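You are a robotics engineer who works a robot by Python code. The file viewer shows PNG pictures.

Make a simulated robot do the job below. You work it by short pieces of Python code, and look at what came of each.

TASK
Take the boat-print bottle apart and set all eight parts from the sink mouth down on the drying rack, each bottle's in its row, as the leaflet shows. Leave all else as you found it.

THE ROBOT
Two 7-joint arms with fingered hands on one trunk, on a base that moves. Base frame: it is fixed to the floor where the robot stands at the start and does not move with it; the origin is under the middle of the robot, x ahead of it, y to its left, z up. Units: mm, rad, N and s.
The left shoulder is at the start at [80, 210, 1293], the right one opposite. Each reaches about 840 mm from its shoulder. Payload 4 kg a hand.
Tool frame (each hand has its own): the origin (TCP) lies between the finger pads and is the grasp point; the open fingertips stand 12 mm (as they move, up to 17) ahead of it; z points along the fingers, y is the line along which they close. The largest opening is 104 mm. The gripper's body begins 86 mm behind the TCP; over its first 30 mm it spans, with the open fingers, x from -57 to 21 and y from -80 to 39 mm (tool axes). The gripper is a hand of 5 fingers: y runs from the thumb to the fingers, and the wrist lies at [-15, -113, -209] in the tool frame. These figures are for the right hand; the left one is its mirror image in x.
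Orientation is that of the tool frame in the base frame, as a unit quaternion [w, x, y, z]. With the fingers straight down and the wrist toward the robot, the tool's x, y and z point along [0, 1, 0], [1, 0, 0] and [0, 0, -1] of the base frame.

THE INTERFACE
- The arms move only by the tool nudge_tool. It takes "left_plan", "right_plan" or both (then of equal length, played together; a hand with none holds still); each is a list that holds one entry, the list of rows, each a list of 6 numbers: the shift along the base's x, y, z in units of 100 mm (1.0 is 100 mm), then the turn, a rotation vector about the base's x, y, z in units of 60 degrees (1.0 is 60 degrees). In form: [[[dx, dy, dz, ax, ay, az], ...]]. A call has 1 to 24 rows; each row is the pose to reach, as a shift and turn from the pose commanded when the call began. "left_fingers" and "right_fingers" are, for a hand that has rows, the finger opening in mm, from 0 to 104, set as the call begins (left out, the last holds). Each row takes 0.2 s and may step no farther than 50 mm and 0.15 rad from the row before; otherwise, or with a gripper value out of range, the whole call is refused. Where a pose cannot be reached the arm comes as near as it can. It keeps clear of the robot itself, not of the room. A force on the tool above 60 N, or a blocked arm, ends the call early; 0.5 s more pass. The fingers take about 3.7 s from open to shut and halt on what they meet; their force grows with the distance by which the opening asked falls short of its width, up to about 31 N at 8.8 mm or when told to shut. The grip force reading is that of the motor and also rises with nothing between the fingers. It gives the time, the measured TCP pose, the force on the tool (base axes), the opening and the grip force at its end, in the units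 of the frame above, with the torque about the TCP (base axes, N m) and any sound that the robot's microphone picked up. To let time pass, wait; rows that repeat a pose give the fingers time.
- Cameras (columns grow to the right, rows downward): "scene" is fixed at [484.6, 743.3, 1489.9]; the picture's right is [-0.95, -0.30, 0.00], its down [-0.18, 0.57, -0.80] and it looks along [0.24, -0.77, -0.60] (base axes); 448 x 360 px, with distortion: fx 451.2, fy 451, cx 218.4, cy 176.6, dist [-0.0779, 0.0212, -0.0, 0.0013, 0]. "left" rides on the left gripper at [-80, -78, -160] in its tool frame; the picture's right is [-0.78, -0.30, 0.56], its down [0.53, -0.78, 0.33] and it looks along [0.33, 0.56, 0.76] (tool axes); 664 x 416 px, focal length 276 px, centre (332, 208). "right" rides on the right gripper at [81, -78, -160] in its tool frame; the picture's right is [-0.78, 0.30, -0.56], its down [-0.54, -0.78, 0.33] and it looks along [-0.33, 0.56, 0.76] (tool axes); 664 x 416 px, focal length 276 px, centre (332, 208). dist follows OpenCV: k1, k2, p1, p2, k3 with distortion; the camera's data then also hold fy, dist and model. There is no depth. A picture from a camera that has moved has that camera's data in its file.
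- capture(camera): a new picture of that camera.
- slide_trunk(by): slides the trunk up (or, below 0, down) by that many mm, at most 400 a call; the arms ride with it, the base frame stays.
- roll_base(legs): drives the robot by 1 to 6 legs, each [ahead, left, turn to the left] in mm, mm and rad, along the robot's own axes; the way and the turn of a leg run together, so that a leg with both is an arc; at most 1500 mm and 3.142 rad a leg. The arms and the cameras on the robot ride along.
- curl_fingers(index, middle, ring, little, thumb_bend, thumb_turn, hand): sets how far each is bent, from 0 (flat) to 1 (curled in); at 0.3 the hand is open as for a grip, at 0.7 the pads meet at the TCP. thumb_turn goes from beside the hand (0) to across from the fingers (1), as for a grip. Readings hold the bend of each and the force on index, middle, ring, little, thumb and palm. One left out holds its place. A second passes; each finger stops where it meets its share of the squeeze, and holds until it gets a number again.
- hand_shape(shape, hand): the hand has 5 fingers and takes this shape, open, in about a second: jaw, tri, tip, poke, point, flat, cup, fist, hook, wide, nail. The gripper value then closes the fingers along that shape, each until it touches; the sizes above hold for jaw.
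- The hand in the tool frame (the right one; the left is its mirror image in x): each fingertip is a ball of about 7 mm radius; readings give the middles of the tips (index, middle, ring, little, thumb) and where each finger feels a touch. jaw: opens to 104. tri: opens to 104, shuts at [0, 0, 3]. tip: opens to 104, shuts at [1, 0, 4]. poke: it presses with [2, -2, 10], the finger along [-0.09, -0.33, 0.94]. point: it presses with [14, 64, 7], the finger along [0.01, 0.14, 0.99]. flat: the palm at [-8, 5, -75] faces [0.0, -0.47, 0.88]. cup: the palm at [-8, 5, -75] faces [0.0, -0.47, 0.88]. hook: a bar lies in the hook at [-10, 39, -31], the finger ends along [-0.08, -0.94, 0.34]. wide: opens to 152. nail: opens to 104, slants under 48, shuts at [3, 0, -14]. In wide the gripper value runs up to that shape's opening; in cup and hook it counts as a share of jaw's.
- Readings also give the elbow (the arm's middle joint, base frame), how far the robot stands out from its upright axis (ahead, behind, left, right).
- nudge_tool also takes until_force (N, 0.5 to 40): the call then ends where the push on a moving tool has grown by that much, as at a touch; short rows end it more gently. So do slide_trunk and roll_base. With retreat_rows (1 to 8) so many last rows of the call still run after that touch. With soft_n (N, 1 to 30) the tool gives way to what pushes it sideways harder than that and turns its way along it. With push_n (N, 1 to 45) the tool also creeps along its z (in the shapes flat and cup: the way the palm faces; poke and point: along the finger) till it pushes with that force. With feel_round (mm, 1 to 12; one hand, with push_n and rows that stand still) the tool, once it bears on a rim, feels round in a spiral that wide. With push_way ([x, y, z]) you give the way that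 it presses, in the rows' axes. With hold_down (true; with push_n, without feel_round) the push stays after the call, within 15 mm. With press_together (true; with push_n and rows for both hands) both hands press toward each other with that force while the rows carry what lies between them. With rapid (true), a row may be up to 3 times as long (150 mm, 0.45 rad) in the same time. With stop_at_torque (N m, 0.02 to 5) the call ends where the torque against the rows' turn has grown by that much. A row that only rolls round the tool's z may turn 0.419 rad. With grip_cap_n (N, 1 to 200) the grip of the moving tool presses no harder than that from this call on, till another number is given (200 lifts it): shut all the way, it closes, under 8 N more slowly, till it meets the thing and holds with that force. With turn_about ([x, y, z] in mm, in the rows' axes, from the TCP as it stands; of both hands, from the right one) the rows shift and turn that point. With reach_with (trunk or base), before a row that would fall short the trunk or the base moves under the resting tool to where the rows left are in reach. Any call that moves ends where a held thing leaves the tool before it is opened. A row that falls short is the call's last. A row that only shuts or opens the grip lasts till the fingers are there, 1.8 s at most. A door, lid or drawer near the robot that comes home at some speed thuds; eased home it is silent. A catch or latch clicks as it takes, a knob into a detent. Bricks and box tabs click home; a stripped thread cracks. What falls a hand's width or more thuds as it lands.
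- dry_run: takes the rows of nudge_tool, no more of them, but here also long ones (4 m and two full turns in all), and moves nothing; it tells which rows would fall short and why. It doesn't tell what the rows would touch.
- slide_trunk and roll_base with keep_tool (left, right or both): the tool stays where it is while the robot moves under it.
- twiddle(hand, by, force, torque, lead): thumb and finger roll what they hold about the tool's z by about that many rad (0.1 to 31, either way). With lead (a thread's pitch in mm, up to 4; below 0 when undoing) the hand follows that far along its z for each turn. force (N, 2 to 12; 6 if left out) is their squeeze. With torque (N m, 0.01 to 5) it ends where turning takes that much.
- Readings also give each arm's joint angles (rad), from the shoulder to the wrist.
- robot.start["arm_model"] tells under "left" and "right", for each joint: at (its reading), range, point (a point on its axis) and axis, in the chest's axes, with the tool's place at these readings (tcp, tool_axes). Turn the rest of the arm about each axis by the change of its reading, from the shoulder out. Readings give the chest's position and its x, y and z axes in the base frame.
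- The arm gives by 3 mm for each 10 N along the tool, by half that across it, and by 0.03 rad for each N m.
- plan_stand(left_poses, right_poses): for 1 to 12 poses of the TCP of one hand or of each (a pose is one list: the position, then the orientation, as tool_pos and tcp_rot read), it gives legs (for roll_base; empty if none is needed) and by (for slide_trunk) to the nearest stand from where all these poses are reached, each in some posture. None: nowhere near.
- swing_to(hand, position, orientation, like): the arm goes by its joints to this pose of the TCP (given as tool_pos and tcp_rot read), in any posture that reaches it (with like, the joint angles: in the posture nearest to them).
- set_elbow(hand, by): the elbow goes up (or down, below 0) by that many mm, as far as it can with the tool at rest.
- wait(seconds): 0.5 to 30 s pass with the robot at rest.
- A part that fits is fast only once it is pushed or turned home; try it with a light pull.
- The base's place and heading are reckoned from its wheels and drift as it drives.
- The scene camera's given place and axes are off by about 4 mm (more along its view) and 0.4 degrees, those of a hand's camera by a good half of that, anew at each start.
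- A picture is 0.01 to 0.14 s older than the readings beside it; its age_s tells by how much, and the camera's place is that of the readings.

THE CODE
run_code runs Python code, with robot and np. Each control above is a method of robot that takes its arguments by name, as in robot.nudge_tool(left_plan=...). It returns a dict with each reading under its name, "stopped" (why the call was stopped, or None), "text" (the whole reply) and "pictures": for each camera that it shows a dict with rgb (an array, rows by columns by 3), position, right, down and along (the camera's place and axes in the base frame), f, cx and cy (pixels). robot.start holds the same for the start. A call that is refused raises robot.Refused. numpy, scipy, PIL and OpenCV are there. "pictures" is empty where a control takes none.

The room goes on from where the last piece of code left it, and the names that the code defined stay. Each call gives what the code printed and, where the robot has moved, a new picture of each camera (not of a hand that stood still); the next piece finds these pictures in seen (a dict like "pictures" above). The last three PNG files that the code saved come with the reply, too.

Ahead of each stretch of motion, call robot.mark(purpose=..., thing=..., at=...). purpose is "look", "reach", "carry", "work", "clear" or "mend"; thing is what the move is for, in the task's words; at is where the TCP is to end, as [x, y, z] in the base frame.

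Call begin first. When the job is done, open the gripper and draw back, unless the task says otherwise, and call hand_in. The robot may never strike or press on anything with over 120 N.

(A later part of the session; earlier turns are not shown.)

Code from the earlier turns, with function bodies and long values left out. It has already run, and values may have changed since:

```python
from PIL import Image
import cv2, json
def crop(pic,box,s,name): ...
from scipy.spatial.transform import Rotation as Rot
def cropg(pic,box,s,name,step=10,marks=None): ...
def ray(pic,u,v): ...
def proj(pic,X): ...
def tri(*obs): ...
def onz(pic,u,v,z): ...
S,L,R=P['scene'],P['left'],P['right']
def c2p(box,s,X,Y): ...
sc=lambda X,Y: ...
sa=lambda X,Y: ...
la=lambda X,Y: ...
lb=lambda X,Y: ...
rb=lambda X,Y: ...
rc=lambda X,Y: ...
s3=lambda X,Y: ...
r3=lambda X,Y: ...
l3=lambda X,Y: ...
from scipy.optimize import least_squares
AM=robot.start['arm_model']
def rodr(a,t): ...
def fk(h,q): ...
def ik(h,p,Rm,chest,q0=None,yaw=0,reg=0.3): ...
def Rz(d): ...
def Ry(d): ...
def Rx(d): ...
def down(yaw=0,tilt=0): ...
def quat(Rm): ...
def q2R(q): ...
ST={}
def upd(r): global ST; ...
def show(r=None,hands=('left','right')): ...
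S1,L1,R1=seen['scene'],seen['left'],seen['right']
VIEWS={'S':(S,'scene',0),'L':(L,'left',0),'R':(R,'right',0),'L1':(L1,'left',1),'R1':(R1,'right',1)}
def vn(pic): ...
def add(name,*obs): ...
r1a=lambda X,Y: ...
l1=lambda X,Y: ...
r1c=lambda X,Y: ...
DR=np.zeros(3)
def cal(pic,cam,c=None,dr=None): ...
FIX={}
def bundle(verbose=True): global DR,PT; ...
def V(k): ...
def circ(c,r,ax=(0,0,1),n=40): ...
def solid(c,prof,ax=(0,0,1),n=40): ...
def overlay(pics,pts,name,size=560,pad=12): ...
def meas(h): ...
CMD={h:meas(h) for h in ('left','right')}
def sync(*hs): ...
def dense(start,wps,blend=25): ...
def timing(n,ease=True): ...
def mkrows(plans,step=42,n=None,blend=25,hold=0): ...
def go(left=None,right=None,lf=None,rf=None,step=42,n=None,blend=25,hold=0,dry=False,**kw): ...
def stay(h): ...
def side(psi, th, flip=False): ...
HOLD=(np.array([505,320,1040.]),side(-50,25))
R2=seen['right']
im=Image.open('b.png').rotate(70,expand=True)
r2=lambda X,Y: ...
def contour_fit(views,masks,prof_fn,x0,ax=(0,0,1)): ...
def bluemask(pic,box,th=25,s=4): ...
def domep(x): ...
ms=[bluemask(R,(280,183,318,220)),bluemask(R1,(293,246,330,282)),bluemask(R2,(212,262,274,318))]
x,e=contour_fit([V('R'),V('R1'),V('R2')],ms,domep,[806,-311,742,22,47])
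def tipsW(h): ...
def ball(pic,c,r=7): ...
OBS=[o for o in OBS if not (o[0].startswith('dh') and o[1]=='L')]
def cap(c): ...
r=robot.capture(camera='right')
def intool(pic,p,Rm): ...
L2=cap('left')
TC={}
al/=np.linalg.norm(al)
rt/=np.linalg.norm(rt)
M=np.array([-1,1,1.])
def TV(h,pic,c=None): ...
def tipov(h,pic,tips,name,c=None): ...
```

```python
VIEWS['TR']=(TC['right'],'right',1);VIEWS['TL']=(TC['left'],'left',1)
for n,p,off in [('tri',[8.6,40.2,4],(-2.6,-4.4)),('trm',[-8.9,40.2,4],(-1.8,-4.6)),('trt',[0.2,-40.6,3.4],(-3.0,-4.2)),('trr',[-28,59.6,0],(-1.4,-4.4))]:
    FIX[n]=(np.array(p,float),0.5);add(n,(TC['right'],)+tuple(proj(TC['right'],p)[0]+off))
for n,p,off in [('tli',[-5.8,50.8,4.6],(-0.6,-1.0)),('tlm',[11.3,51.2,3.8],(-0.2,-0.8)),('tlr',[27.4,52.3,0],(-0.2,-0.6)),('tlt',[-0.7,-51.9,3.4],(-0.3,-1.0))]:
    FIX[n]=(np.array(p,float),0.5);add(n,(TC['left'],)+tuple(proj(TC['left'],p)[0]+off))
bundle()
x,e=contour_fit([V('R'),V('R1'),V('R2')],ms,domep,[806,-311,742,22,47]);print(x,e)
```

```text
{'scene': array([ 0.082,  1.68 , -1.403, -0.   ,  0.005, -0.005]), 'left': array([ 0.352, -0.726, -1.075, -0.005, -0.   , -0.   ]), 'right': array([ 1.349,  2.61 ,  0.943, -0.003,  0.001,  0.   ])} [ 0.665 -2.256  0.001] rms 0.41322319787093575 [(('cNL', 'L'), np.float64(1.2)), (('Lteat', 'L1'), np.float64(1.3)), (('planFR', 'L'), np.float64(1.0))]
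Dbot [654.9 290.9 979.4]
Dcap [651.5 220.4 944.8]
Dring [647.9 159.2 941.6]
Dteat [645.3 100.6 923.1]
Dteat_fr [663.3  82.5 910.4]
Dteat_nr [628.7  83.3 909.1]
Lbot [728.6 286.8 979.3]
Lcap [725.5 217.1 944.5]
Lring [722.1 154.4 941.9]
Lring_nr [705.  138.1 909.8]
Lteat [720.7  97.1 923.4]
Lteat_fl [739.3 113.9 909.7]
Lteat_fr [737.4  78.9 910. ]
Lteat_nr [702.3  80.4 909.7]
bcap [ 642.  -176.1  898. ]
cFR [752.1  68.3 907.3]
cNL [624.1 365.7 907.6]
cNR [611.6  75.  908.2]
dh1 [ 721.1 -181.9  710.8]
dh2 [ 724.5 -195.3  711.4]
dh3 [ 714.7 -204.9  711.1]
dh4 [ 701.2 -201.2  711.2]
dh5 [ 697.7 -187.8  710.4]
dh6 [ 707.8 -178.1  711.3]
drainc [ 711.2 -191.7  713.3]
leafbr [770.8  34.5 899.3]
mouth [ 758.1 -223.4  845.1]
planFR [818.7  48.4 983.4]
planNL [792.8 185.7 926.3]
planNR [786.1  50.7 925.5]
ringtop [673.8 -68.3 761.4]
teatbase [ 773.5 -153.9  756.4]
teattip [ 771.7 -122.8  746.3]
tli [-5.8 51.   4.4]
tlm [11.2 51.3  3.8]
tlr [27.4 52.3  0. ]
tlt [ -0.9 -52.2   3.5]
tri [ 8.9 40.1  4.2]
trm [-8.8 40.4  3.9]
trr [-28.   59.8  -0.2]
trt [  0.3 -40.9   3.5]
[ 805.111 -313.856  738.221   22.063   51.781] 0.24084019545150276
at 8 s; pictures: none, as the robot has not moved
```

```python
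CMD['right']=(np.array([805.5,-309.2,946.2]),down(0))
r=upd(robot.slide_trunk(by=-115,keep_tool='left'));show(r)
CMD['right']=(CMD['right'][0]+[0,0,-115],CMD['right'][1])
R3=cap('right');VIEWS['R3']=(R3,'right',1)
overlay([V('R3')],domep(x),'a.png')
```

```text
stopped None t 8.2 chest [117.4, 78.8, 1292.9]
left [505.4, 319.1, 1040.2] [0.764, 0.224, 0.489, -0.356] F [-0.3, -0.4, 0.3] T [0.02, 0.03, -0.03] gap 87.5 grip 0.0
   ff [0.1, 0.0, 0.1, 0.0, 0.0, 0.1] tips [[-5.8, 50.8, 4.6], [11.3, 51.2, 3.8], [27.4, 52.3, 0.0], [42.7, 52.4, -16.3], [-0.7, -51.9, 3.4]]
   q [0.707, -0.436, 0.028, 1.637, 2.194, -1.141, -0.349] elbow [85.4, 192.6, 1030.5]
right [805.0, -308.4, 944.9] [-0.002, 0.707, 0.707, 0.0] F [0.0, 0.9, 0.0] T [0.01, 0.0, 0.0] gap 65.5 grip 0.1
   ff [0.1, 0.0, 0.0, 0.1, 0.1, 0.1] tips [[8.6, 39.9, 3.9], [-9.1, 40.3, 4.0], [-24.9, -6.5, -55.6], [-36.2, -8.1, -62.3], [0.2, -40.6, 3.4]]
   q [0.394, 0.967, -0.059, 0.709, 0.291, -1.072, -0.407] elbow [412.7, -223.6, 1108.7]
a.png (211, 254, 277, 320) 8.484848484848484
at 8 s; pictures: scene, a.png
```

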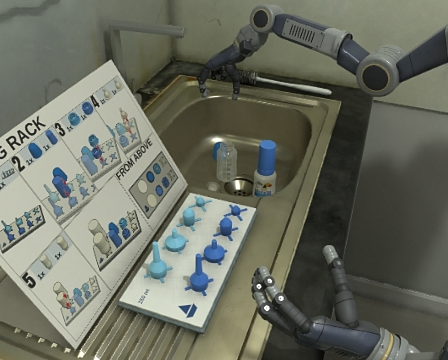

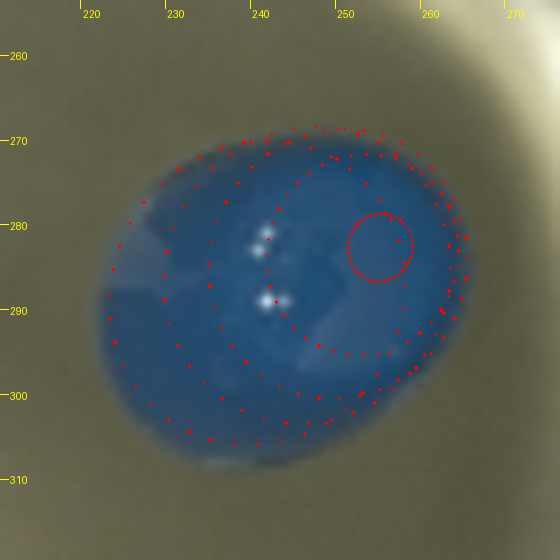

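```python
print(r['text']);print({k:v for k,v in R3.items() if k!='rgb'});print({k:v for k,v in R2.items() if k!='rgb'})
```

```text
clock: 8.2
left_tool_pos: [505.4, 319.1, 1040.2]
left_tcp_rot: [0.764, 0.224, 0.489, -0.356]
left_ft_force: [-0.3, -0.4, 0.3]
left_ft_torque: [0.02, 0.03, -0.03]
left_finger_gap: 87.5
left_grip_force: 0.0
left_shape: jaw
left_bend: [0.37, 0.36, 0.36, 0.36, 0.36, 0.98]
left_finger forces: [0.1, 0.0, 0.1, 0.0, 0.0, 0.1]
left_fingertips: [[-5.8, 50.8, 4.6], [11.3, 51.2, 3.8], [27.4, 52.3, 0.0], [42.7, 52.4, -16.3], [-0.7, -51.9, 3.4]]
left_joint angles: [0.707, -0.436, 0.028, 1.637, 2.194, -1.141, -0.349]
left_elbow: [85.4, 192.6, 1030.5]
left hand out of reach, approached as far as the arm can: row 1
right_tool_pos: [805.0, -308.4, 944.9]
right_tcp_rot: [-0.002, 0.707, 0.707, 0.0]
right_ft_force: [0.0, 0.9, 0.0]
right_ft_torque: [0.01, 0.0, 0.0]
right_finger_gap: 65.5
right_grip_force: 0.1
right_shape: tri
right_bend: [0.45, 0.44, 0.95, 0.96, 0.45, 0.99]
right_finger forces: [0.1, 0.0, 0.0, 0.1, 0.1, 0.1]
right_fingertips: [[8.6, 39.9, 3.9], [-9.1, 40.3, 4.0], [-24.9, -6.5, -55.6], [-36.2, -8.1, -62.3], [0.2, -40.6, 3.4]]
right_joint angles: [0.394, 0.967, -0.059, 0.709, 0.291, -1.072, -0.407]
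right_elbow: [412.7, -223.6, 1108.7]
trunk travel left (down, up): [-666.0, 174.0]
robot x, y, heading: [115.3, 76.9, 0.003]
stands out: [761.0, 270.0, 362.0, 452.0]
chest position: [117.4, 78.8, 1292.9]
chest axes: [[1.0, 0.0, -0.0022], [0.0, 1.0, 0.0006], [0.0022, -0.0006, 1.0]]
{'position': array([ 725.6, -228.7, 1105.7]), 'right': array([ 0.297, -0.777,  0.554]), 'down': array([-0.778, -0.534, -0.332]), 'along': array([ 0.554, -0.333, -0.763]), 'f': 275.9, 'cx': 332.0, 'cy': 208.0, 'age_s': 0.016}
{'position': array([ 727.7, -229.1, 1106.1]), 'right': array([ 0.297, -0.778,  0.554]), 'down': array([-0.777, -0.534, -0.333]), 'along': array([ 0.555, -0.332, -0.763]), 'f': 275.9, 'cx': 332.0, 'cy': 208.0, 'age_s': 0.029}
at 8 s; pictures: none, as the robot has not moved
```

```python
CMD['right']=(np.array([805.1,-308.8,945.8]),down(0))
r=upd(robot.set_elbow(hand='left',by=50));show(r,['left']);print([l for l in r['text'].split('\n') if 'reach' in l or 'elbow' in l])
```

```text
stopped None t 8.8 chest [117.4, 78.8, 1292.9]
left [505.4, 319.1, 1040.2] [0.764, 0.224, 0.489, -0.356] F [0.3, 0.6, -0.3] T [0.02, 0.0, 0.01] gap 87.5 grip 0.0
   ff [0.1, 0.1, 0.0, 0.0, 0.0, 0.0] tips [[-5.8, 50.8, 4.6], [11.3, 51.2, 3.8], [27.4, 52.3, 0.0], [42.7, 52.4, -16.3], [-0.7, -51.9, 3.4]]
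   q [0.707, -0.436, 0.028, 1.637, 2.194, -1.141, -0.349] elbow [85.4, 192.6, 1030.5]
['left_elbow: [85.4, 192.6, 1030.5]', 'left hand out of reach, approached as far as the arm can: row 1', 'right_elbow: [412.7, -223.6, 1108.7]']
at 9 s; pictures: scene
```

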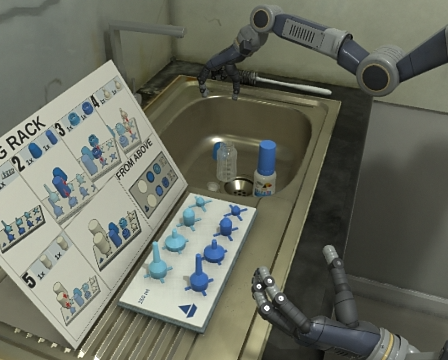

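```python
def ik_el(h,p,Rm,chest,el,q0,w=0.05):
    m=AM[h];lo,hi=np.array(m['range']).T;p=np.array(p,float)-chest;el=np.array(el,float)-chest
    def f(q):
        a,b,pts=fk(h,q);return np.r_[a-p,200*Rot.from_matrix(b@Rm.T).as_rotvec(),w*(pts[3]-el)]
    r=least_squares(f,np.clip(q0,lo+.03,hi-.03),bounds=(lo+0.02,hi-0.02));return ik(h,p+chest,Rm,chest,r.x)
ch=np.array(ST['chest position'])
for el in [(80,260,1020),(60,330,1020),(50,380,1040),(50,430,1070)]:
    q,e,pts=ik_el('left',*HOLD,ch,el,ST['left_joint angles']);print(q.round(3),round(e,1),pts[3].round())
    q,e,pts=ik('left',*HOLD,ch-[0,0,115],q);print('   low',q.round(3),round(e,1),pts[3].round())
```

```text
[ 0.274 -0.452  0.241  1.625  2.437 -1.006 -0.497] 0.0 [  53.  244. 1031.]
   low [ 0.177 -0.526  0.334  2.038  2.298 -0.743 -0.182] 0.0 [ 31. 253. 928.]
[-0.229 -0.539  0.445  1.625  2.839 -0.883 -0.77 ] 0.0 [  28.  319. 1045.]
   low [-0.317 -0.661  0.558  2.038  2.82  -0.573 -0.599] 0.0 [  4. 340. 951.]
[-0.233 -0.54   0.446  1.625  2.842 -0.883 -0.772] 0.0 [  27.  320. 1045.]
   low [-0.319 -0.662  0.559  2.038  2.824 -0.572 -0.603] 0.0 [  3. 341. 952.]
[-0.233 -0.54   0.446  1.625  2.842 -0.883 -0.772] 0.0 [  27.  320. 1045.]
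   low [-0.319 -0.662  0.559  2.038  2.824 -0.572 -0.603] 0.0 [  3. 341. 952.]
at 9 s; pictures: none, as the robot has not moved
```

```python
q,e,pts=ik_el('left',*HOLD,ch,(40,280,1035),ST['left_joint angles']);print(q,pts[3])
robot.mark(purpose='mend',thing='left elbow too near the trunk',at=HOLD[0].tolist())
r=upd(robot.swing_to(hand='left',position=HOLD[0].tolist(),orientation=quat(HOLD[1]),like=q.tolist()));show(r,['left'])
CMD['left']=HOLD
def notes(r): print([l for l in r['text'].split('\n') if ': [' not in l and not any(l.startswith(a) for a in ('clock','left_','right_'))])
notes(r)
if r['left_elbow'][1]>240:
    robot.mark(purpose='reach',thing='loose dome cap in the sink',at=[805,-314,764])
    r=upd(robot.slide_trunk(by=-115,keep_tool='left'));show(r);notes(r)
    R3=cap('right');VIEWS['R3']=(R3,'right',1)
    overlay([V('R3')],domep(x),'a.png')
```

```text
[ 0.02  -0.488  0.354  1.625  2.618 -0.937 -0.616] [  37.725  278.941 1036.549]
stopped None t 10.5 chest [117.1, 79.1, 1289.9]
left [505.7, 319.2, 1040.2] [0.765, 0.227, 0.487, -0.355] F [1.2, -0.4, -0.1] T [0.0, -0.01, -0.03] gap 87.5 grip 0.0
   ff [0.1, 0.1, 0.1, 0.0, 0.1, 0.1] tips [[-5.8, 50.8, 4.6], [11.3, 51.2, 3.8], [27.4, 52.3, 0.0], [42.7, 52.4, -16.3], [-0.7, -51.9, 3.4]]
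   q [0.089, -0.485, 0.323, 1.639, 2.574, -0.951, -0.583] elbow [38.6, 271.1, 1034.1]
[]
stopped None t 12.8 chest [116.0, 80.3, 1177.4]
left [505.3, 318.9, 1040.1] [0.765, 0.226, 0.487, -0.356] F [-0.6, 0.1, -0.3] T [-0.04, -0.01, -0.01] gap 87.5 grip 0.0
   ff [0.0, 0.0, 0.0, 0.1, 0.1, 0.1] tips [[-5.8, 50.8, 4.6], [11.3, 51.2, 3.8], [27.4, 52.3, 0.0], [42.7, 52.4, -16.3], [-0.7, -51.9, 3.4]]
   q [-0.014, -0.576, 0.431, 2.049, 2.466, -0.667, -0.309] elbow [16.3, 281.9, 936.9]
right [805.1, -309.8, 830.8] [-0.002, 0.707, 0.707, 0.0] F [0.3, 0.3, -0.7] T [0.02, -0.01, -0.01] gap 65.5 grip 0.2
   ff [0.0, 0.0, 0.0, 0.0, 0.0, 0.0] tips [[8.6, 39.9, 3.9], [-9.1, 40.3, 4.0], [-24.9, -6.5, -55.6], [-36.2, -8.1, -62.3], [0.2, -40.6, 3.4]]
   q [0.398, 0.97, -0.068, 0.707, 0.297, -1.072, -0.403] elbow [412.3, -224.7, 992.6]
[]
a.png (242, 233, 324, 315) 6.829268292682927
at 13 s; pictures: scene, right, a.png
```

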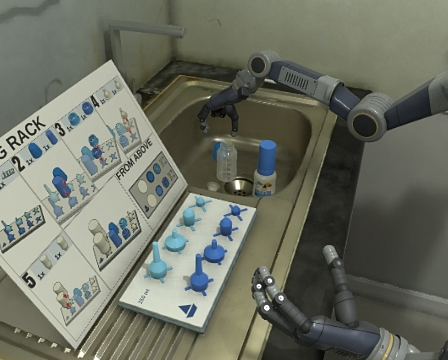

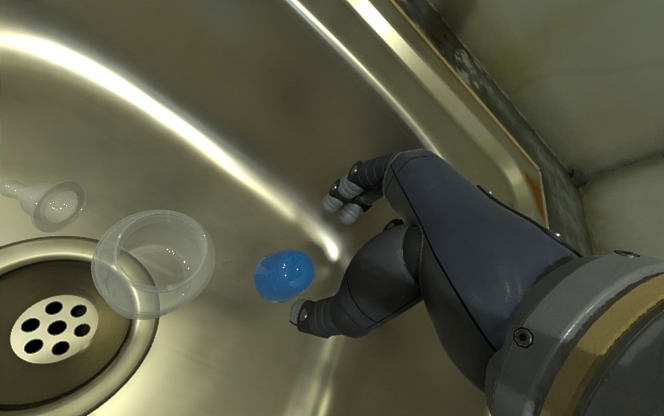

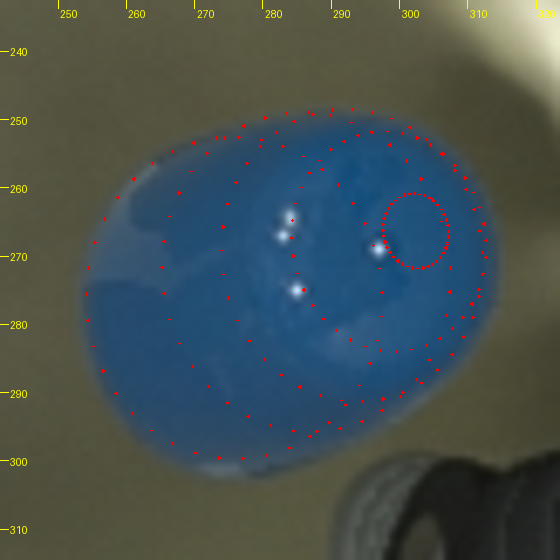

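```python
CMD['right']=(np.array([805.1,-309.3,830.8]),down(0));CMD['left']=(np.array([505.4,319.1,1040.1]),HOLD[1])
go(right=[((804.5,-314.3,805),None),((804.5,-314.3,763),None)],n=6)
if not ST['stopped']:
    go(right=stay('right'),rf=0,n=1,grip_cap_n=10)
print(ST['text'])
```

```text
stopped None t 14.2 chest [116.1, 80.2, 1177.5]
right [804.0, -313.6, 762.1] [-0.002, 0.707, 0.707, 0.0] F [0.5, -0.4, 0.0] T [0.0, -0.02, 0.02] gap 65.5 grip 0.0
   ff [0.0, 0.1, 0.0, 0.0, 0.0, 0.1] tips [[8.6, 39.9, 3.9], [-9.1, 40.3, 4.0], [-24.9, -6.5, -55.6], [-36.2, -8.1, -62.3], [0.2, -40.6, 3.4]]
   q [0.396, 0.956, -0.051, 0.501, 0.335, -0.867, -0.494] elbow [410.2, -218.4, 989.3]
stopped None t 16.1 chest [116.0, 80.3, 1177.5]
right [804.0, -313.8, 762.6] [-0.002, 0.707, 0.707, 0.0] F [0.5, 0.8, 0.2] T [0.03, -0.01, -0.01] gap 36.9 grip 9.9
   ff [5.0, 4.1, 0.1, 0.0, 8.5, 0.0] tips [[7.6, 25.4, 3.1], [-7.4, 25.2, 4.0], [-25.2, -7.3, -60.1], [-36.4, -7.3, -66.3], [0.4, -27.9, 3.1]]
   q [0.396, 0.956, -0.051, 0.503, 0.333, -0.867, -0.492] elbow [406.7, -224.1, 989.0]
clock: 16.1
left_tool_pos: [504.2, 320.7, 1039.2]
left_tcp_rot: [0.765, 0.226, 0.487, -0.355]
left_ft_force: [0.1, -0.6, -0.8]
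left_mean force: [-0.13, -0.01, -0.16]
left_ft_torque: [-0.02, 0.0, -0.03]
left_finger_gap: 87.5
left_grip_force: 0.0
left_shape: jaw
left_bend: [0.37, 0.36, 0.36, 0.36, 0.36, 0.98]
left_finger forces: [0.0, 0.1, 0.1, 0.1, 0.0, 0.1]
left_fingertips: [[-5.8, 50.8, 4.6], [11.3, 51.2, 3.8], [27.4, 52.3, 0.0], [42.7, 52.4, -16.3], [-0.7, -51.9, 3.4]]
left_joint angles: [-0.012, -0.576, 0.429, 2.047, 2.466, -0.668, -0.311]
left_elbow: [15.5, 284.1, 935.0]
right_tool_pos: [804.0, -313.8, 762.6]
right_tcp_rot: [-0.002, 0.707, 0.707, 0.0]
right_ft_force: [0.5, 0.8, 0.2]
right_mean force: [0.19, 0.09, 0.08]
right_ft_torque: [0.03, -0.01, -0.01]
right_finger_gap: 36.9
right_grip_force: 9.9
right_shape: tri
right_bend: [0.56, 0.56, 0.98, 0.99, 0.55, 1.0]
right_finger forces: [5.0, 4.1, 0.1, 0.0, 8.5, 0.0]
right_fingertips: [[7.6, 25.4, 3.1], [-7.4, 25.2, 4.0], [-25.2, -7.3, -60.1], [-36.4, -7.3, -66.3], [0.4, -27.9, 3.1]]
right_touch: [[6.7, 19.8, 3.6], [-6.7, 20.4, 3.7], -, -, [0.2, -22.7, 3.0]]
right_joint angles: [0.396, 0.956, -0.051, 0.503, 0.333, -0.867, -0.492]
right_elbow: [406.7, -224.1, 989.0]
right joints allow a turn about the tool's z of: [1.222, -0.349]
trunk travel left (down, up): [-551.0, 289.0]
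robot x, y, heading: [115.3, 76.9, 0.003]
stands out: [752.0, 270.0, 362.0, 459.0]
chest position: [116.0, 80.3, 1177.5]
chest axes: [[1.0, 0.0, -0.0019], [0.0, 1.0, 0.0004], [0.0019, -0.0004, 1.0]]
at 16 s; pictures: scene, right
```

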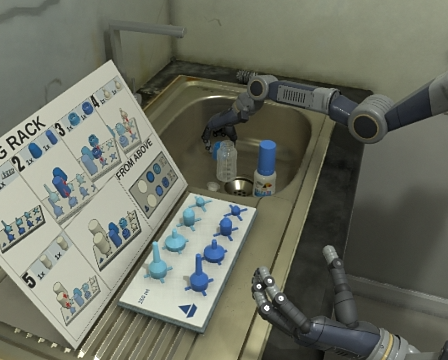

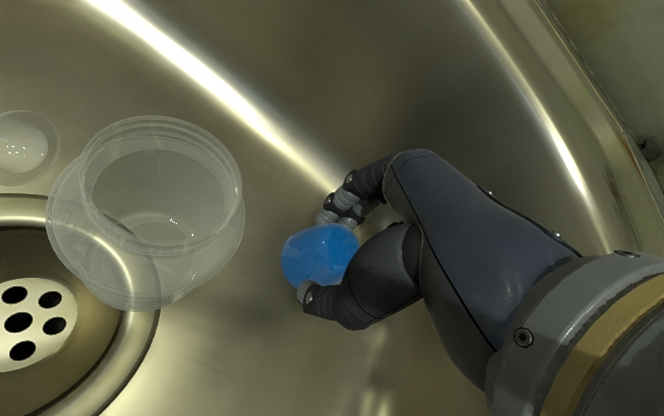

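```python
R4=seen['right'];VIEWS['R4']=(R4,'right',1)
robot.mark(purpose='carry',thing='dome cap to its peg on the drying rack',at=[725.5,217,932])
r=upd(robot.slide_trunk(by=130,keep_tool='left'));show(r,['right']);notes(r)
CMD['right']=(CMD['right'][0]+[-0.3,0.3,130],CMD['right'][1])
if not r['stopped'] and abs(r['right_tool_pos'][2]-CMD['right'][0][2])<4:
    go(right=[((770,-270,975),down(0)),((715,40,1000),down(15)),((725.5,217,1000),down(25)),((725.5,217,975),down(25))])
    R5=cap('right');S5=cap('scene');VIEWS['R5']=(R5,'right',1)
    cropg(R5,(130,120,430,400),4,'a.png',marks=proj(V('R5'),[PT[n] for n in PT if n[0] in 'DLc']))
```

```text
stopped None t 18.6 chest [117.5, 79.2, 1305.5]
right [802.6, -315.4, 892.7] [-0.002, 0.707, 0.707, 0.0] F [-0.1, -0.3, 0.1] T [0.04, 0.01, 0.0] gap 37.0 grip 10.4
   ff [4.8, 4.0, 0.0, 0.1, 8.7, 0.0] tips [[8.4, 24.4, 4.4], [-7.4, 25.2, 4.0], [-26.2, -5.0, -65.7], [-37.2, -5.1, -71.5], [0.4, -27.9, 3.1]]
   q [0.396, 0.955, -0.049, 0.506, 0.332, -0.869, -0.494] elbow [408.9, -220.6, 1118.1]
[]
stopped None t 22.5 chest [116.9, 79.7, 1306.1]
right [726.5, 217.8, 975.7] [0.002, 0.537, 0.844, 0.0] F [-0.4, -0.3, 0.5] T [0.04, -0.01, 0.02] gap 37.0 grip 9.7
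   ff [4.7, 4.1, 0.0, 0.0, 8.6, 0.0] tips [[8.4, 24.4, 4.4], [-7.4, 25.2, 4.0], [-26.2, -5.0, -65.7], [-37.2, -5.1, -71.5], [0.4, -27.9, 3.1]]
   q [-0.452, 0.941, -0.323, 0.836, 0.089, -1.117, 0.281] elbow [403.3, -35.4, 1113.5]
at 22 s; pictures: scene, right, a.png
```

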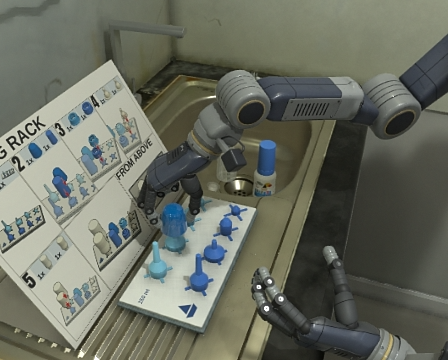

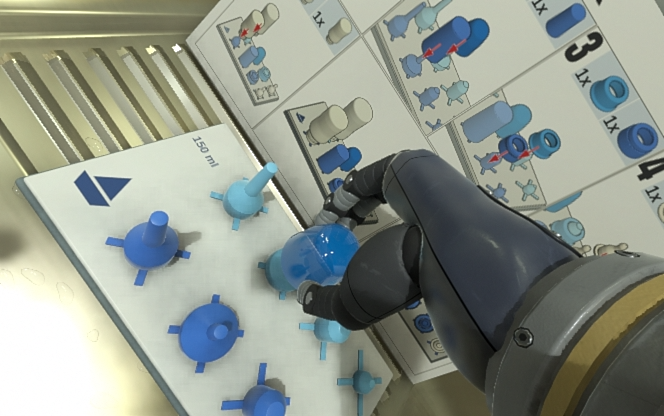

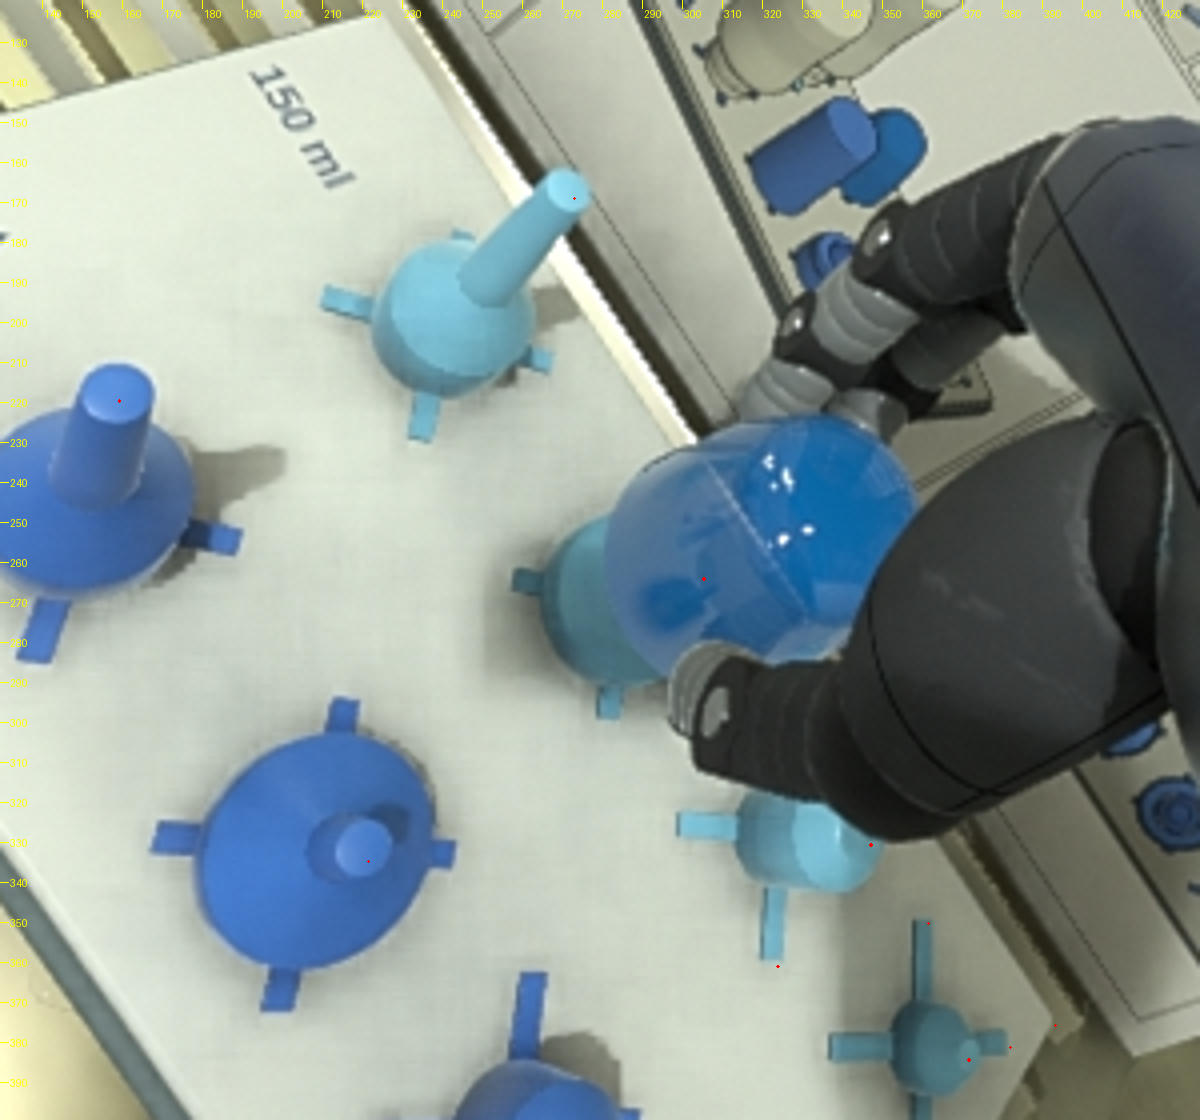

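```python
r5=lambda X,Y:(R5,)+c2p((130,120),4,X,Y)
add('Lbot',r5(568,191));add('Dbot',r5(116,393));add('Dcap',r5(363,845));add('Lring_nr',r5(771,958));add('Lteat',r5(968,1055));add('Lteat_fl',r5(922,920));add('Lteat_fr',r5(1006,1043));add('cFR',r5(1052,1022));add('Lring',r5(864,840))
bundle()
def Vcmd(h,pic,pose=None):
    p,Rm=CMD[h] if pose is None else pose;o=TV(h,pic)
    o.update(position=p+Rm@o['position'],right=Rm@o['right'],down=Rm@o['down'],along=Rm@o['along']);return o
def local_off(v,obs):
    f=lambda d:np.r_[np.concatenate([proj(v,PT[n]+d)[0]-uv for n,uv in obs])/0.5,d/np.array([2,2,1.2])]
    r=least_squares(f,np.zeros(3));return r.x,np.abs(r.fun[:-3]).max()*.5
v=Vcmd('right',R5)
print('rack offset',local_off(v,[(o[0],o[2:]) for o in OBS if o[1]=='R5']))
p,Rm=CMD['right']
c=p+Rm@np.array([0.3,-1,23])
overlay([v,cal(S5,'scene',None,DR)],domep(np.r_[c,23,51]),'a.png',size=800)
```

```text
{'scene': array([-2.466,  3.868, -3.924, -0.   ,  0.006, -0.004]), 'left': array([ 0.262, -0.634, -0.005, -0.007, -0.   ,  0.001]), 'right': array([ 1.956,  2.846,  2.118, -0.004, -0.001,  0.001])} [ 0.21  -2.346  0.001] rms 0.42958627449006714 [(('cNL', 'L'), np.float64(1.3)), (('Lteat', 'L1'), np.float64(1.8)), (('planFR', 'L'), np.float64(1.0))]
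Dbot [656.3 292.  976.9]
Dcap [653.3 221.8 941.8]
Dring [648.9 159.9 939.2]
Dteat [646.3 101.  920.7]
Dteat_fr [664.   83.1 908.3]
Dteat_nr [629.5  83.7 906.8]
Lbot [730.1 288.2 977.3]
Lcap [726.9 218.  942.3]
Lring [723.  155.2 939.7]
Lring_nr [706.4 138.9 906.8]
Lteat [721.7  97.5 922. ]
Lteat_fl [740.2 114.6 907.5]
Lteat_fr [738.3  79.4 907.9]
Lteat_nr [703.1  80.9 907.6]
bcap [ 642.5 -176.7  895.7]
cFR [753.1  68.7 905.3]
cNL [625.3 367.4 905.1]
cNR [612.3  75.5 905.8]
dh1 [ 721.3 -182.   709.1]
dh2 [ 724.8 -195.4  709.6]
dh3 [ 714.9 -205.1  709.4]
dh4 [ 701.4 -201.4  709.5]
dh5 [ 697.8 -187.9  708.8]
dh6 [ 707.9 -178.2  709.7]
drainc [ 711.4 -191.7  710.7]
leafbr [771.9  34.9 897. ]
mouth [ 758.6 -223.9  842.9]
planFR [820.1  48.7 981.4]
planNL [794.3 186.5 924. ]
planNR [787.3  51.1 923.3]
ringtop [674.3 -68.2 758.5]
teatbase [ 773.9 -154.   754.6]
teattip [ 772.1 -122.7  744. ]
tli [-5.6 50.9  4.5]
tlm [11.4 51.1  3.8]
tlr [27.6 52.1  0.1]
tlt [ -0.7 -52.    3.4]
tri [ 8.7 40.   4.2]
trm [-8.9 40.3  3.9]
trr [-28.1  59.7  -0.1]
trt [  0.1 -40.7   3.4]
rack offset (array([-0.348, -1.733, -0.09 ]), np.float64(0.6910589457562253))
a.png (267, 206, 371, 310) 7.6923076923076925
a.png (146, 188, 204, 246) 13.793103448275861
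at 22 s; pictures: a.png
```

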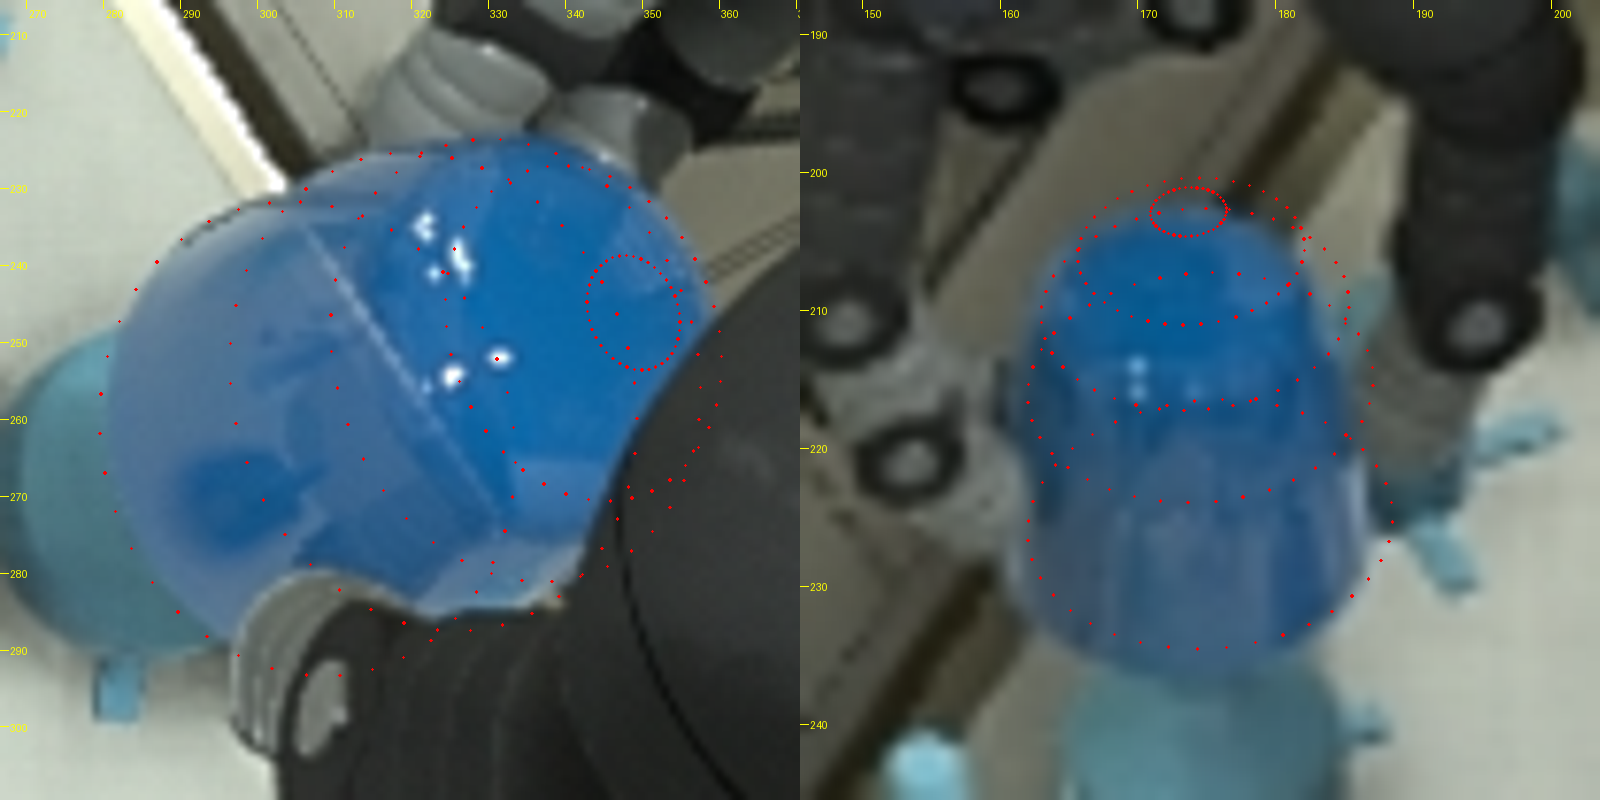

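```python
r=go(right=[((726.2,216.4,960),None),((726.2,216.4,928),None)],n=6,until_force=3.5);notes(r)
```

```text
stopped stopped in row 6 (right hand): the force on the tool changed by as much as was asked; the commanded pose now lies on the row's line, as far along as the tool got t 25.0 chest [116.7, 79.8, 1306.1]
right [728.6, 216.8, 933.6] [0.002, 0.537, 0.843, 0.0] F [0.3, 0.1, 2.0] T [-0.02, 0.01, -0.02] gap 36.4 grip 10.4
   ff [5.0, 3.7, 0.0, 0.0, 9.2, 0.0] tips [[9.4, 23.9, 4.3], [-9.8, 23.9, 3.8], [-26.2, -5.0, -65.7], [-37.2, -5.1, -71.5], [0.4, -27.9, 3.1]]
   q [-0.459, 0.909, -0.323, 0.752, 0.079, -1.004, 0.288] elbow [398.3, -34.4, 1105.4]
["stopped in row 6 (right hand): the force on the tool changed by as much as was asked; the commanded pose now lies on the row's line, as far along as the tool got"]
at 25 s; pictures: scene, right
```

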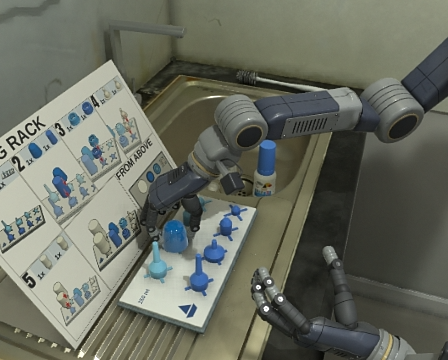

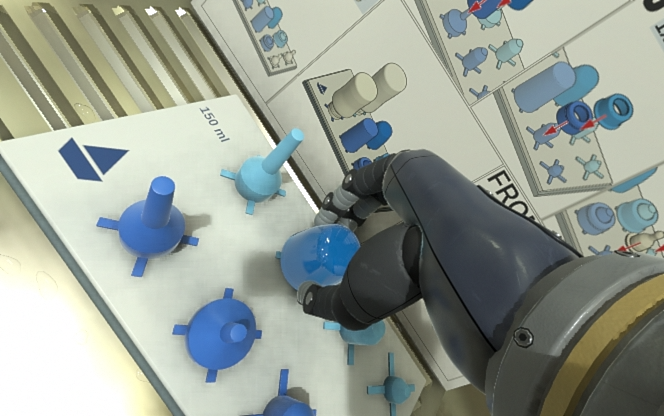

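```python
cropg(seen['scene'],(140,195,225,275),10,'a.png');cropg(seen['right'],(255,200,385,320),7,'b.png');cropg(seen['right'],(470,0,664,270),4,'c.png',step=50)
R6=seen['right'];VIEWS['R6']=(R6,'right',1)
```

```text
at 25 s; pictures: a.png, b.png, c.png
```

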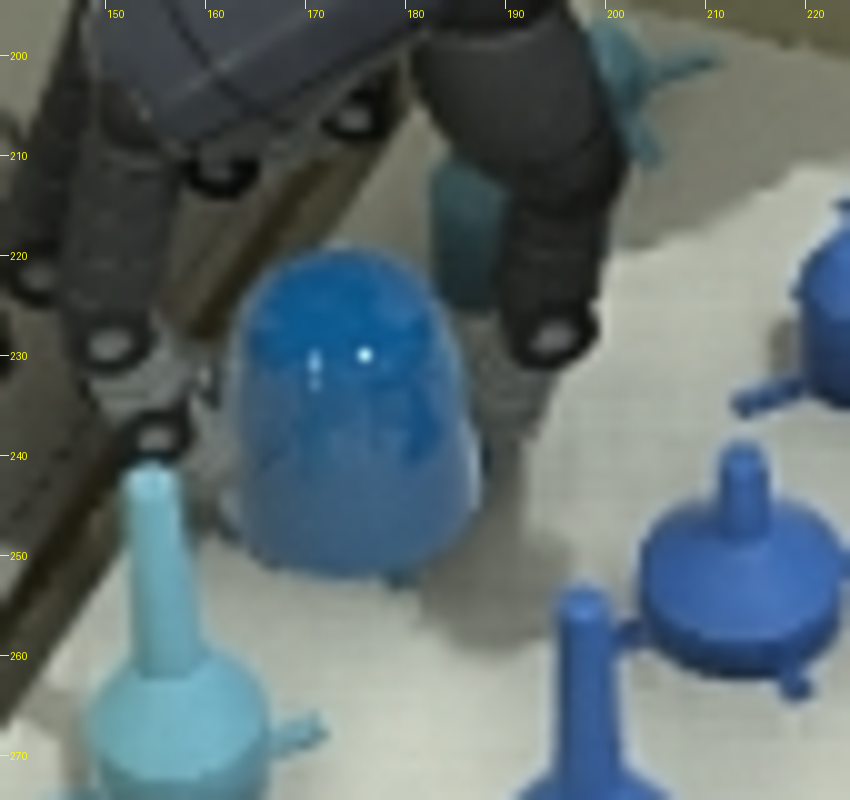

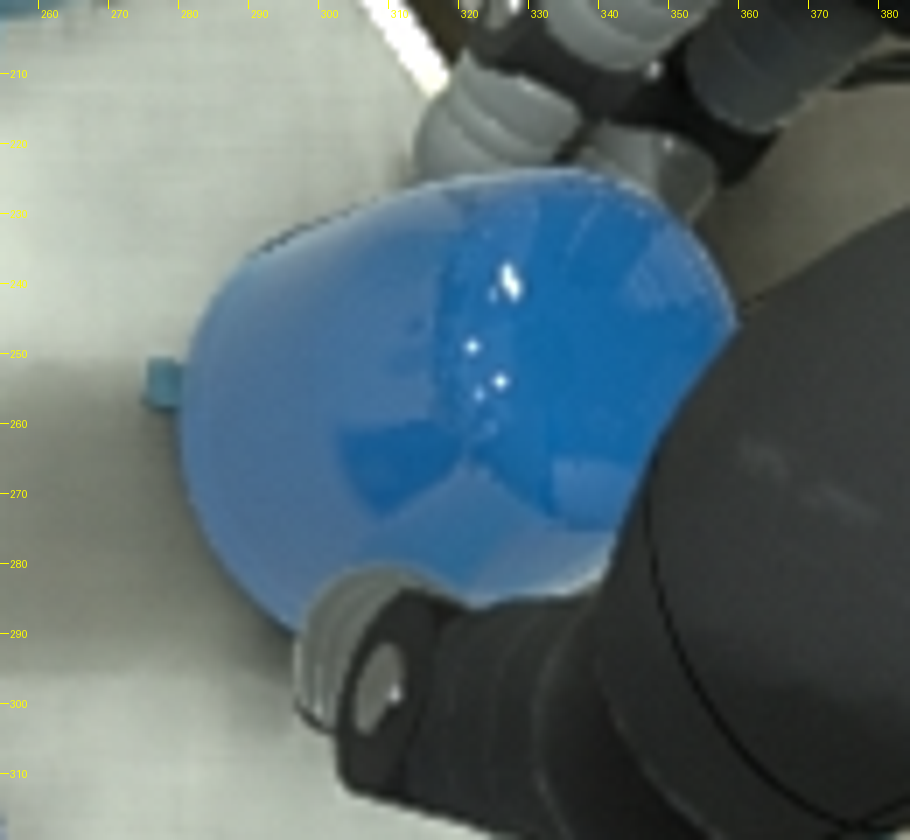

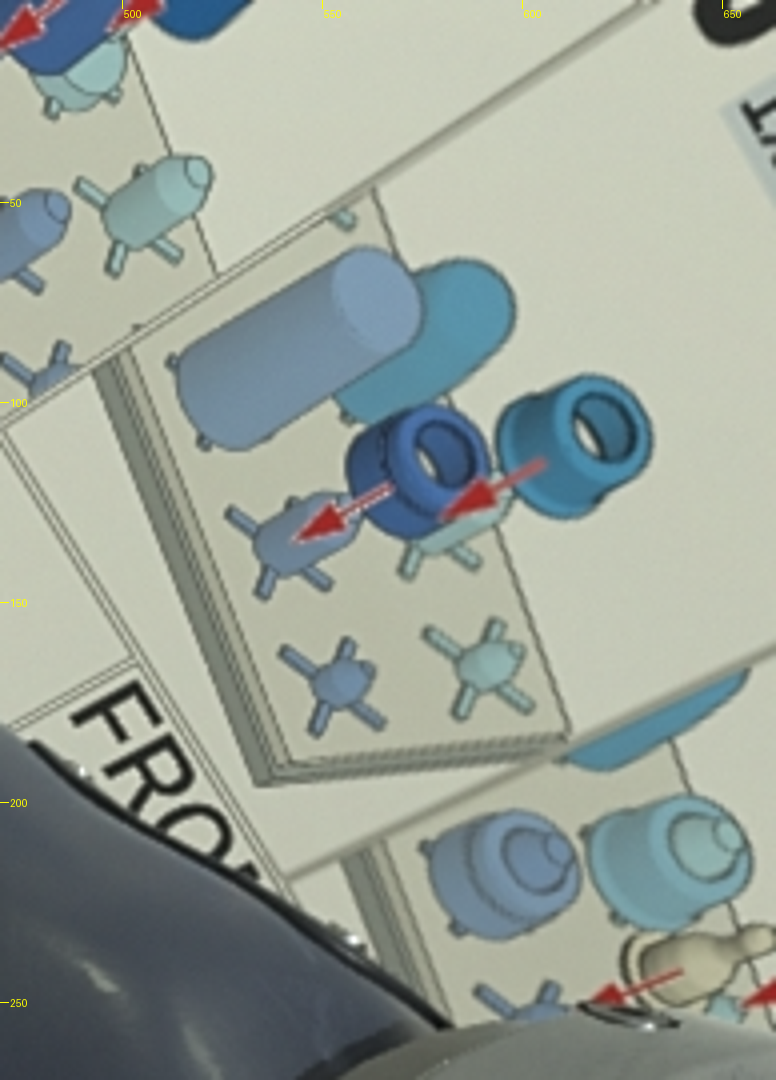

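```python
CMD['right']=(np.array([727.6,217.2,932.8]),down(25))
robot.mark(purpose='clear',thing='dome cap on the rack',at=[725,215,1000])
go(right=stay('right'),rf=58,n=1)
robot.mark(purpose='reach',thing='boat-print bottle by its cap',at=[642.5,-176.5,876])
r=go(right=[((727,217,1005),None),((655,-120,985),down(20)),((642.5,-176.5,960),None),((642.5,-176.5,925),None)],rf=64);notes(r)
R7=cap('right');VIEWS['R7']=(R7,'right',1)
def boatp(x,ax=(0,0,1)): return solid(x[:3],[(0,19.7),(-68,20.5),(-77,20.5),(-92,28),(-150,28)],ax)
overlay([V('R7'),V('S')],boatp(PT['bcap']),'a.png',size=800)
```

```text
stopped None t 27.2 chest [116.8, 79.8, 1306.1]
right [726.8, 214.1, 934.9] [0.002, 0.537, 0.843, 0.0] F [-0.4, 0.6, -0.2] T [0.0, -0.01, 0.0] gap 57.0 grip 0.0
   ff [0.0, 0.0, 0.0, 0.0, 0.0, 0.0] tips [[9.0, 36.2, 3.9], [-9.0, 36.0, 4.1], [-24.9, -7.1, -56.3], [-36.0, -8.7, -62.0], [0.2, -37.2, 3.5]]
   q [-0.456, 0.902, -0.323, 0.761, 0.079, -1.007, 0.284] elbow [399.4, -41.1, 1104.6]
stopped None t 31.3 chest [115.7, 79.3, 1305.2]
right [641.7, -177.4, 926.6] [0.002, 0.573, 0.819, 0.002] F [-0.3, 0.2, 0.0] T [0.0, -0.05, 0.01] gap 62.6 grip 0.1
   ff [0.1, 0.0, 0.0, 0.0, 0.0, 0.0] tips [[8.3, 38.1, 3.2], [-9.1, 38.7, 3.5], [-24.9, -7.1, -56.3], [-36.0, -8.7, -62.0], [-0.1, -40.0, 3.1]]
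   q [0.325, 0.344, -0.051, 1.569, 0.382, -1.372, -0.592] elbow [270.1, -160.1, 1018.1]
[]
a.png (205, 207, 335, 337) 6.153846153846154
a.png (223, 128, 305, 210) 9.75609756097561
at 31 s; pictures: scene, right, a.png
```

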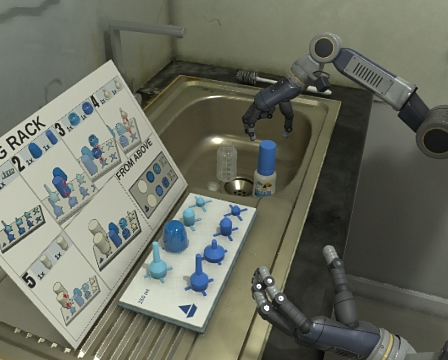

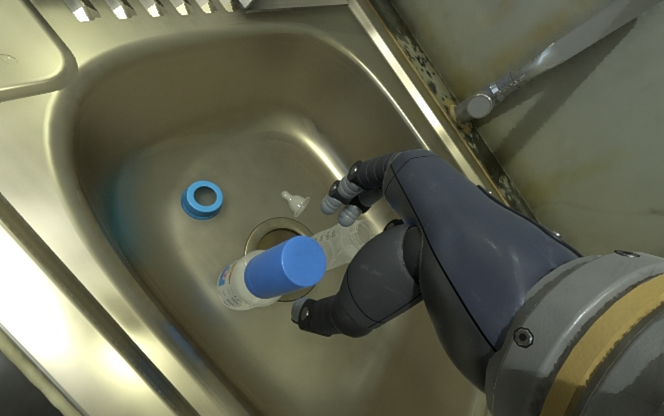

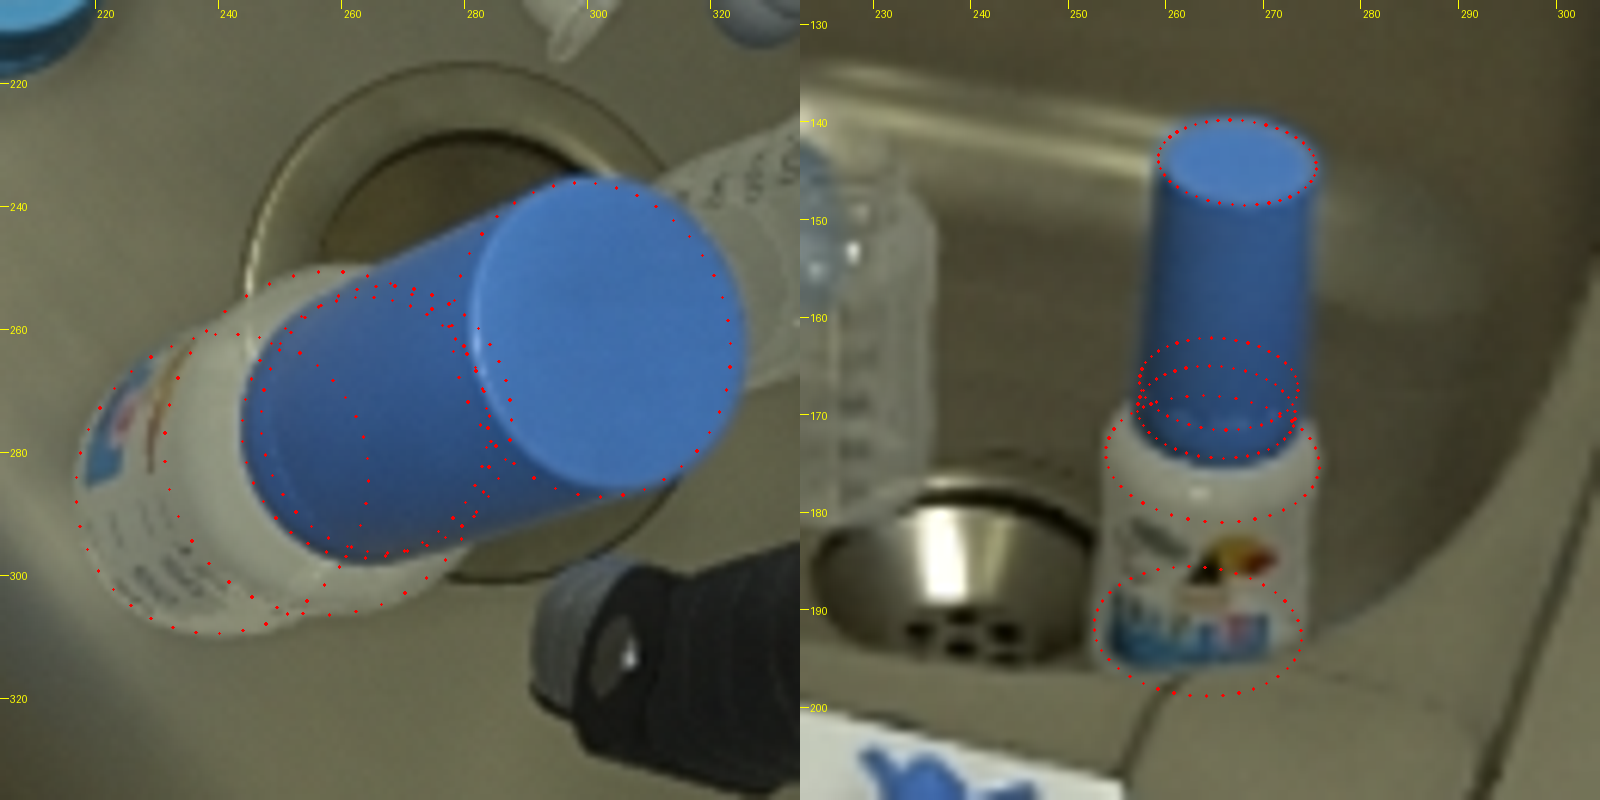

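```python
CMD['right']=(np.array([642,-177.2,926]),down(20))
go(right=[((642.4,-177,874),None)],n=4)
go(right=stay('right'),rf=0,n=1,grip_cap_n=22)
print(ST.get('right_touch'))
robot.mark(purpose='carry',thing='boat-print bottle to the left hand',at=[507,316,1135])
r=go(right=[((642.4,-177,910),None)],n=4);notes(r)
```

```text
stopped None t 32.6 chest [115.6, 79.4, 1305.2]
right [641.8, -176.7, 874.7] [0.002, 0.573, 0.819, 0.002] F [0.5, -0.3, 0.8] T [-0.01, 0.01, 0.0] gap 62.6 grip 0.1
   ff [0.0, 0.0, 0.1, 0.1, 0.0, 0.0] tips [[8.3, 38.1, 3.2], [-9.1, 38.7, 3.5], [-24.9, -7.1, -56.3], [-36.0, -8.7, -62.0], [-0.1, -40.0, 3.1]]
   q [0.321, 0.29, -0.051, 1.456, 0.398, -1.215, -0.656] elbow [257.6, -150.6, 1013.6]
stopped None t 34.5 chest [115.6, 79.4, 1305.2]
right [641.7, -177.2, 875.0] [0.001, 0.573, 0.819, 0.001] F [0.5, -0.9, 0.5] T [-0.03, 0.02, 0.0] gap 30.7 grip 21.6
   ff [10.3, 11.5, 0.0, 0.0, 21.4, 0.0] tips [[8.9, 22.1, 3.4], [-9.4, 21.5, 3.8], [-25.2, -7.5, -59.5], [-35.7, -6.9, -65.8], [0.3, -25.6, 2.6]]
   q [0.321, 0.29, -0.049, 1.456, 0.398, -1.216, -0.656] elbow [257.6, -150.6, 1013.6]
[[7.7, 19.3, 4.1], [-5.8, 18.5, 3.9], None, None, [0.6, -22.0, 2.7]]
stopped None t 35.6 chest [115.8, 79.3, 1305.2]
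right [641.4, -179.2, 910.6] [0.001, 0.573, 0.819, 0.001] F [0.1, 0.1, 0.3] T [-0.01, -0.02, 0.0] gap 29.7 grip 21.8
   ff [10.3, 11.5, 0.0, 0.1, 21.3, 0.0] tips [[8.9, 22.1, 3.4], [-9.4, 21.5, 3.8], [-24.9, -3.6, -65.9], [-37.3, -5.7, -71.2], [0.3, -25.6, 2.6]]
   q [0.321, 0.323, -0.049, 1.538, 0.386, -1.323, -0.613] elbow [264.1, -155.5, 1015.7]
[]
at 36 s; pictures: scene, right
```

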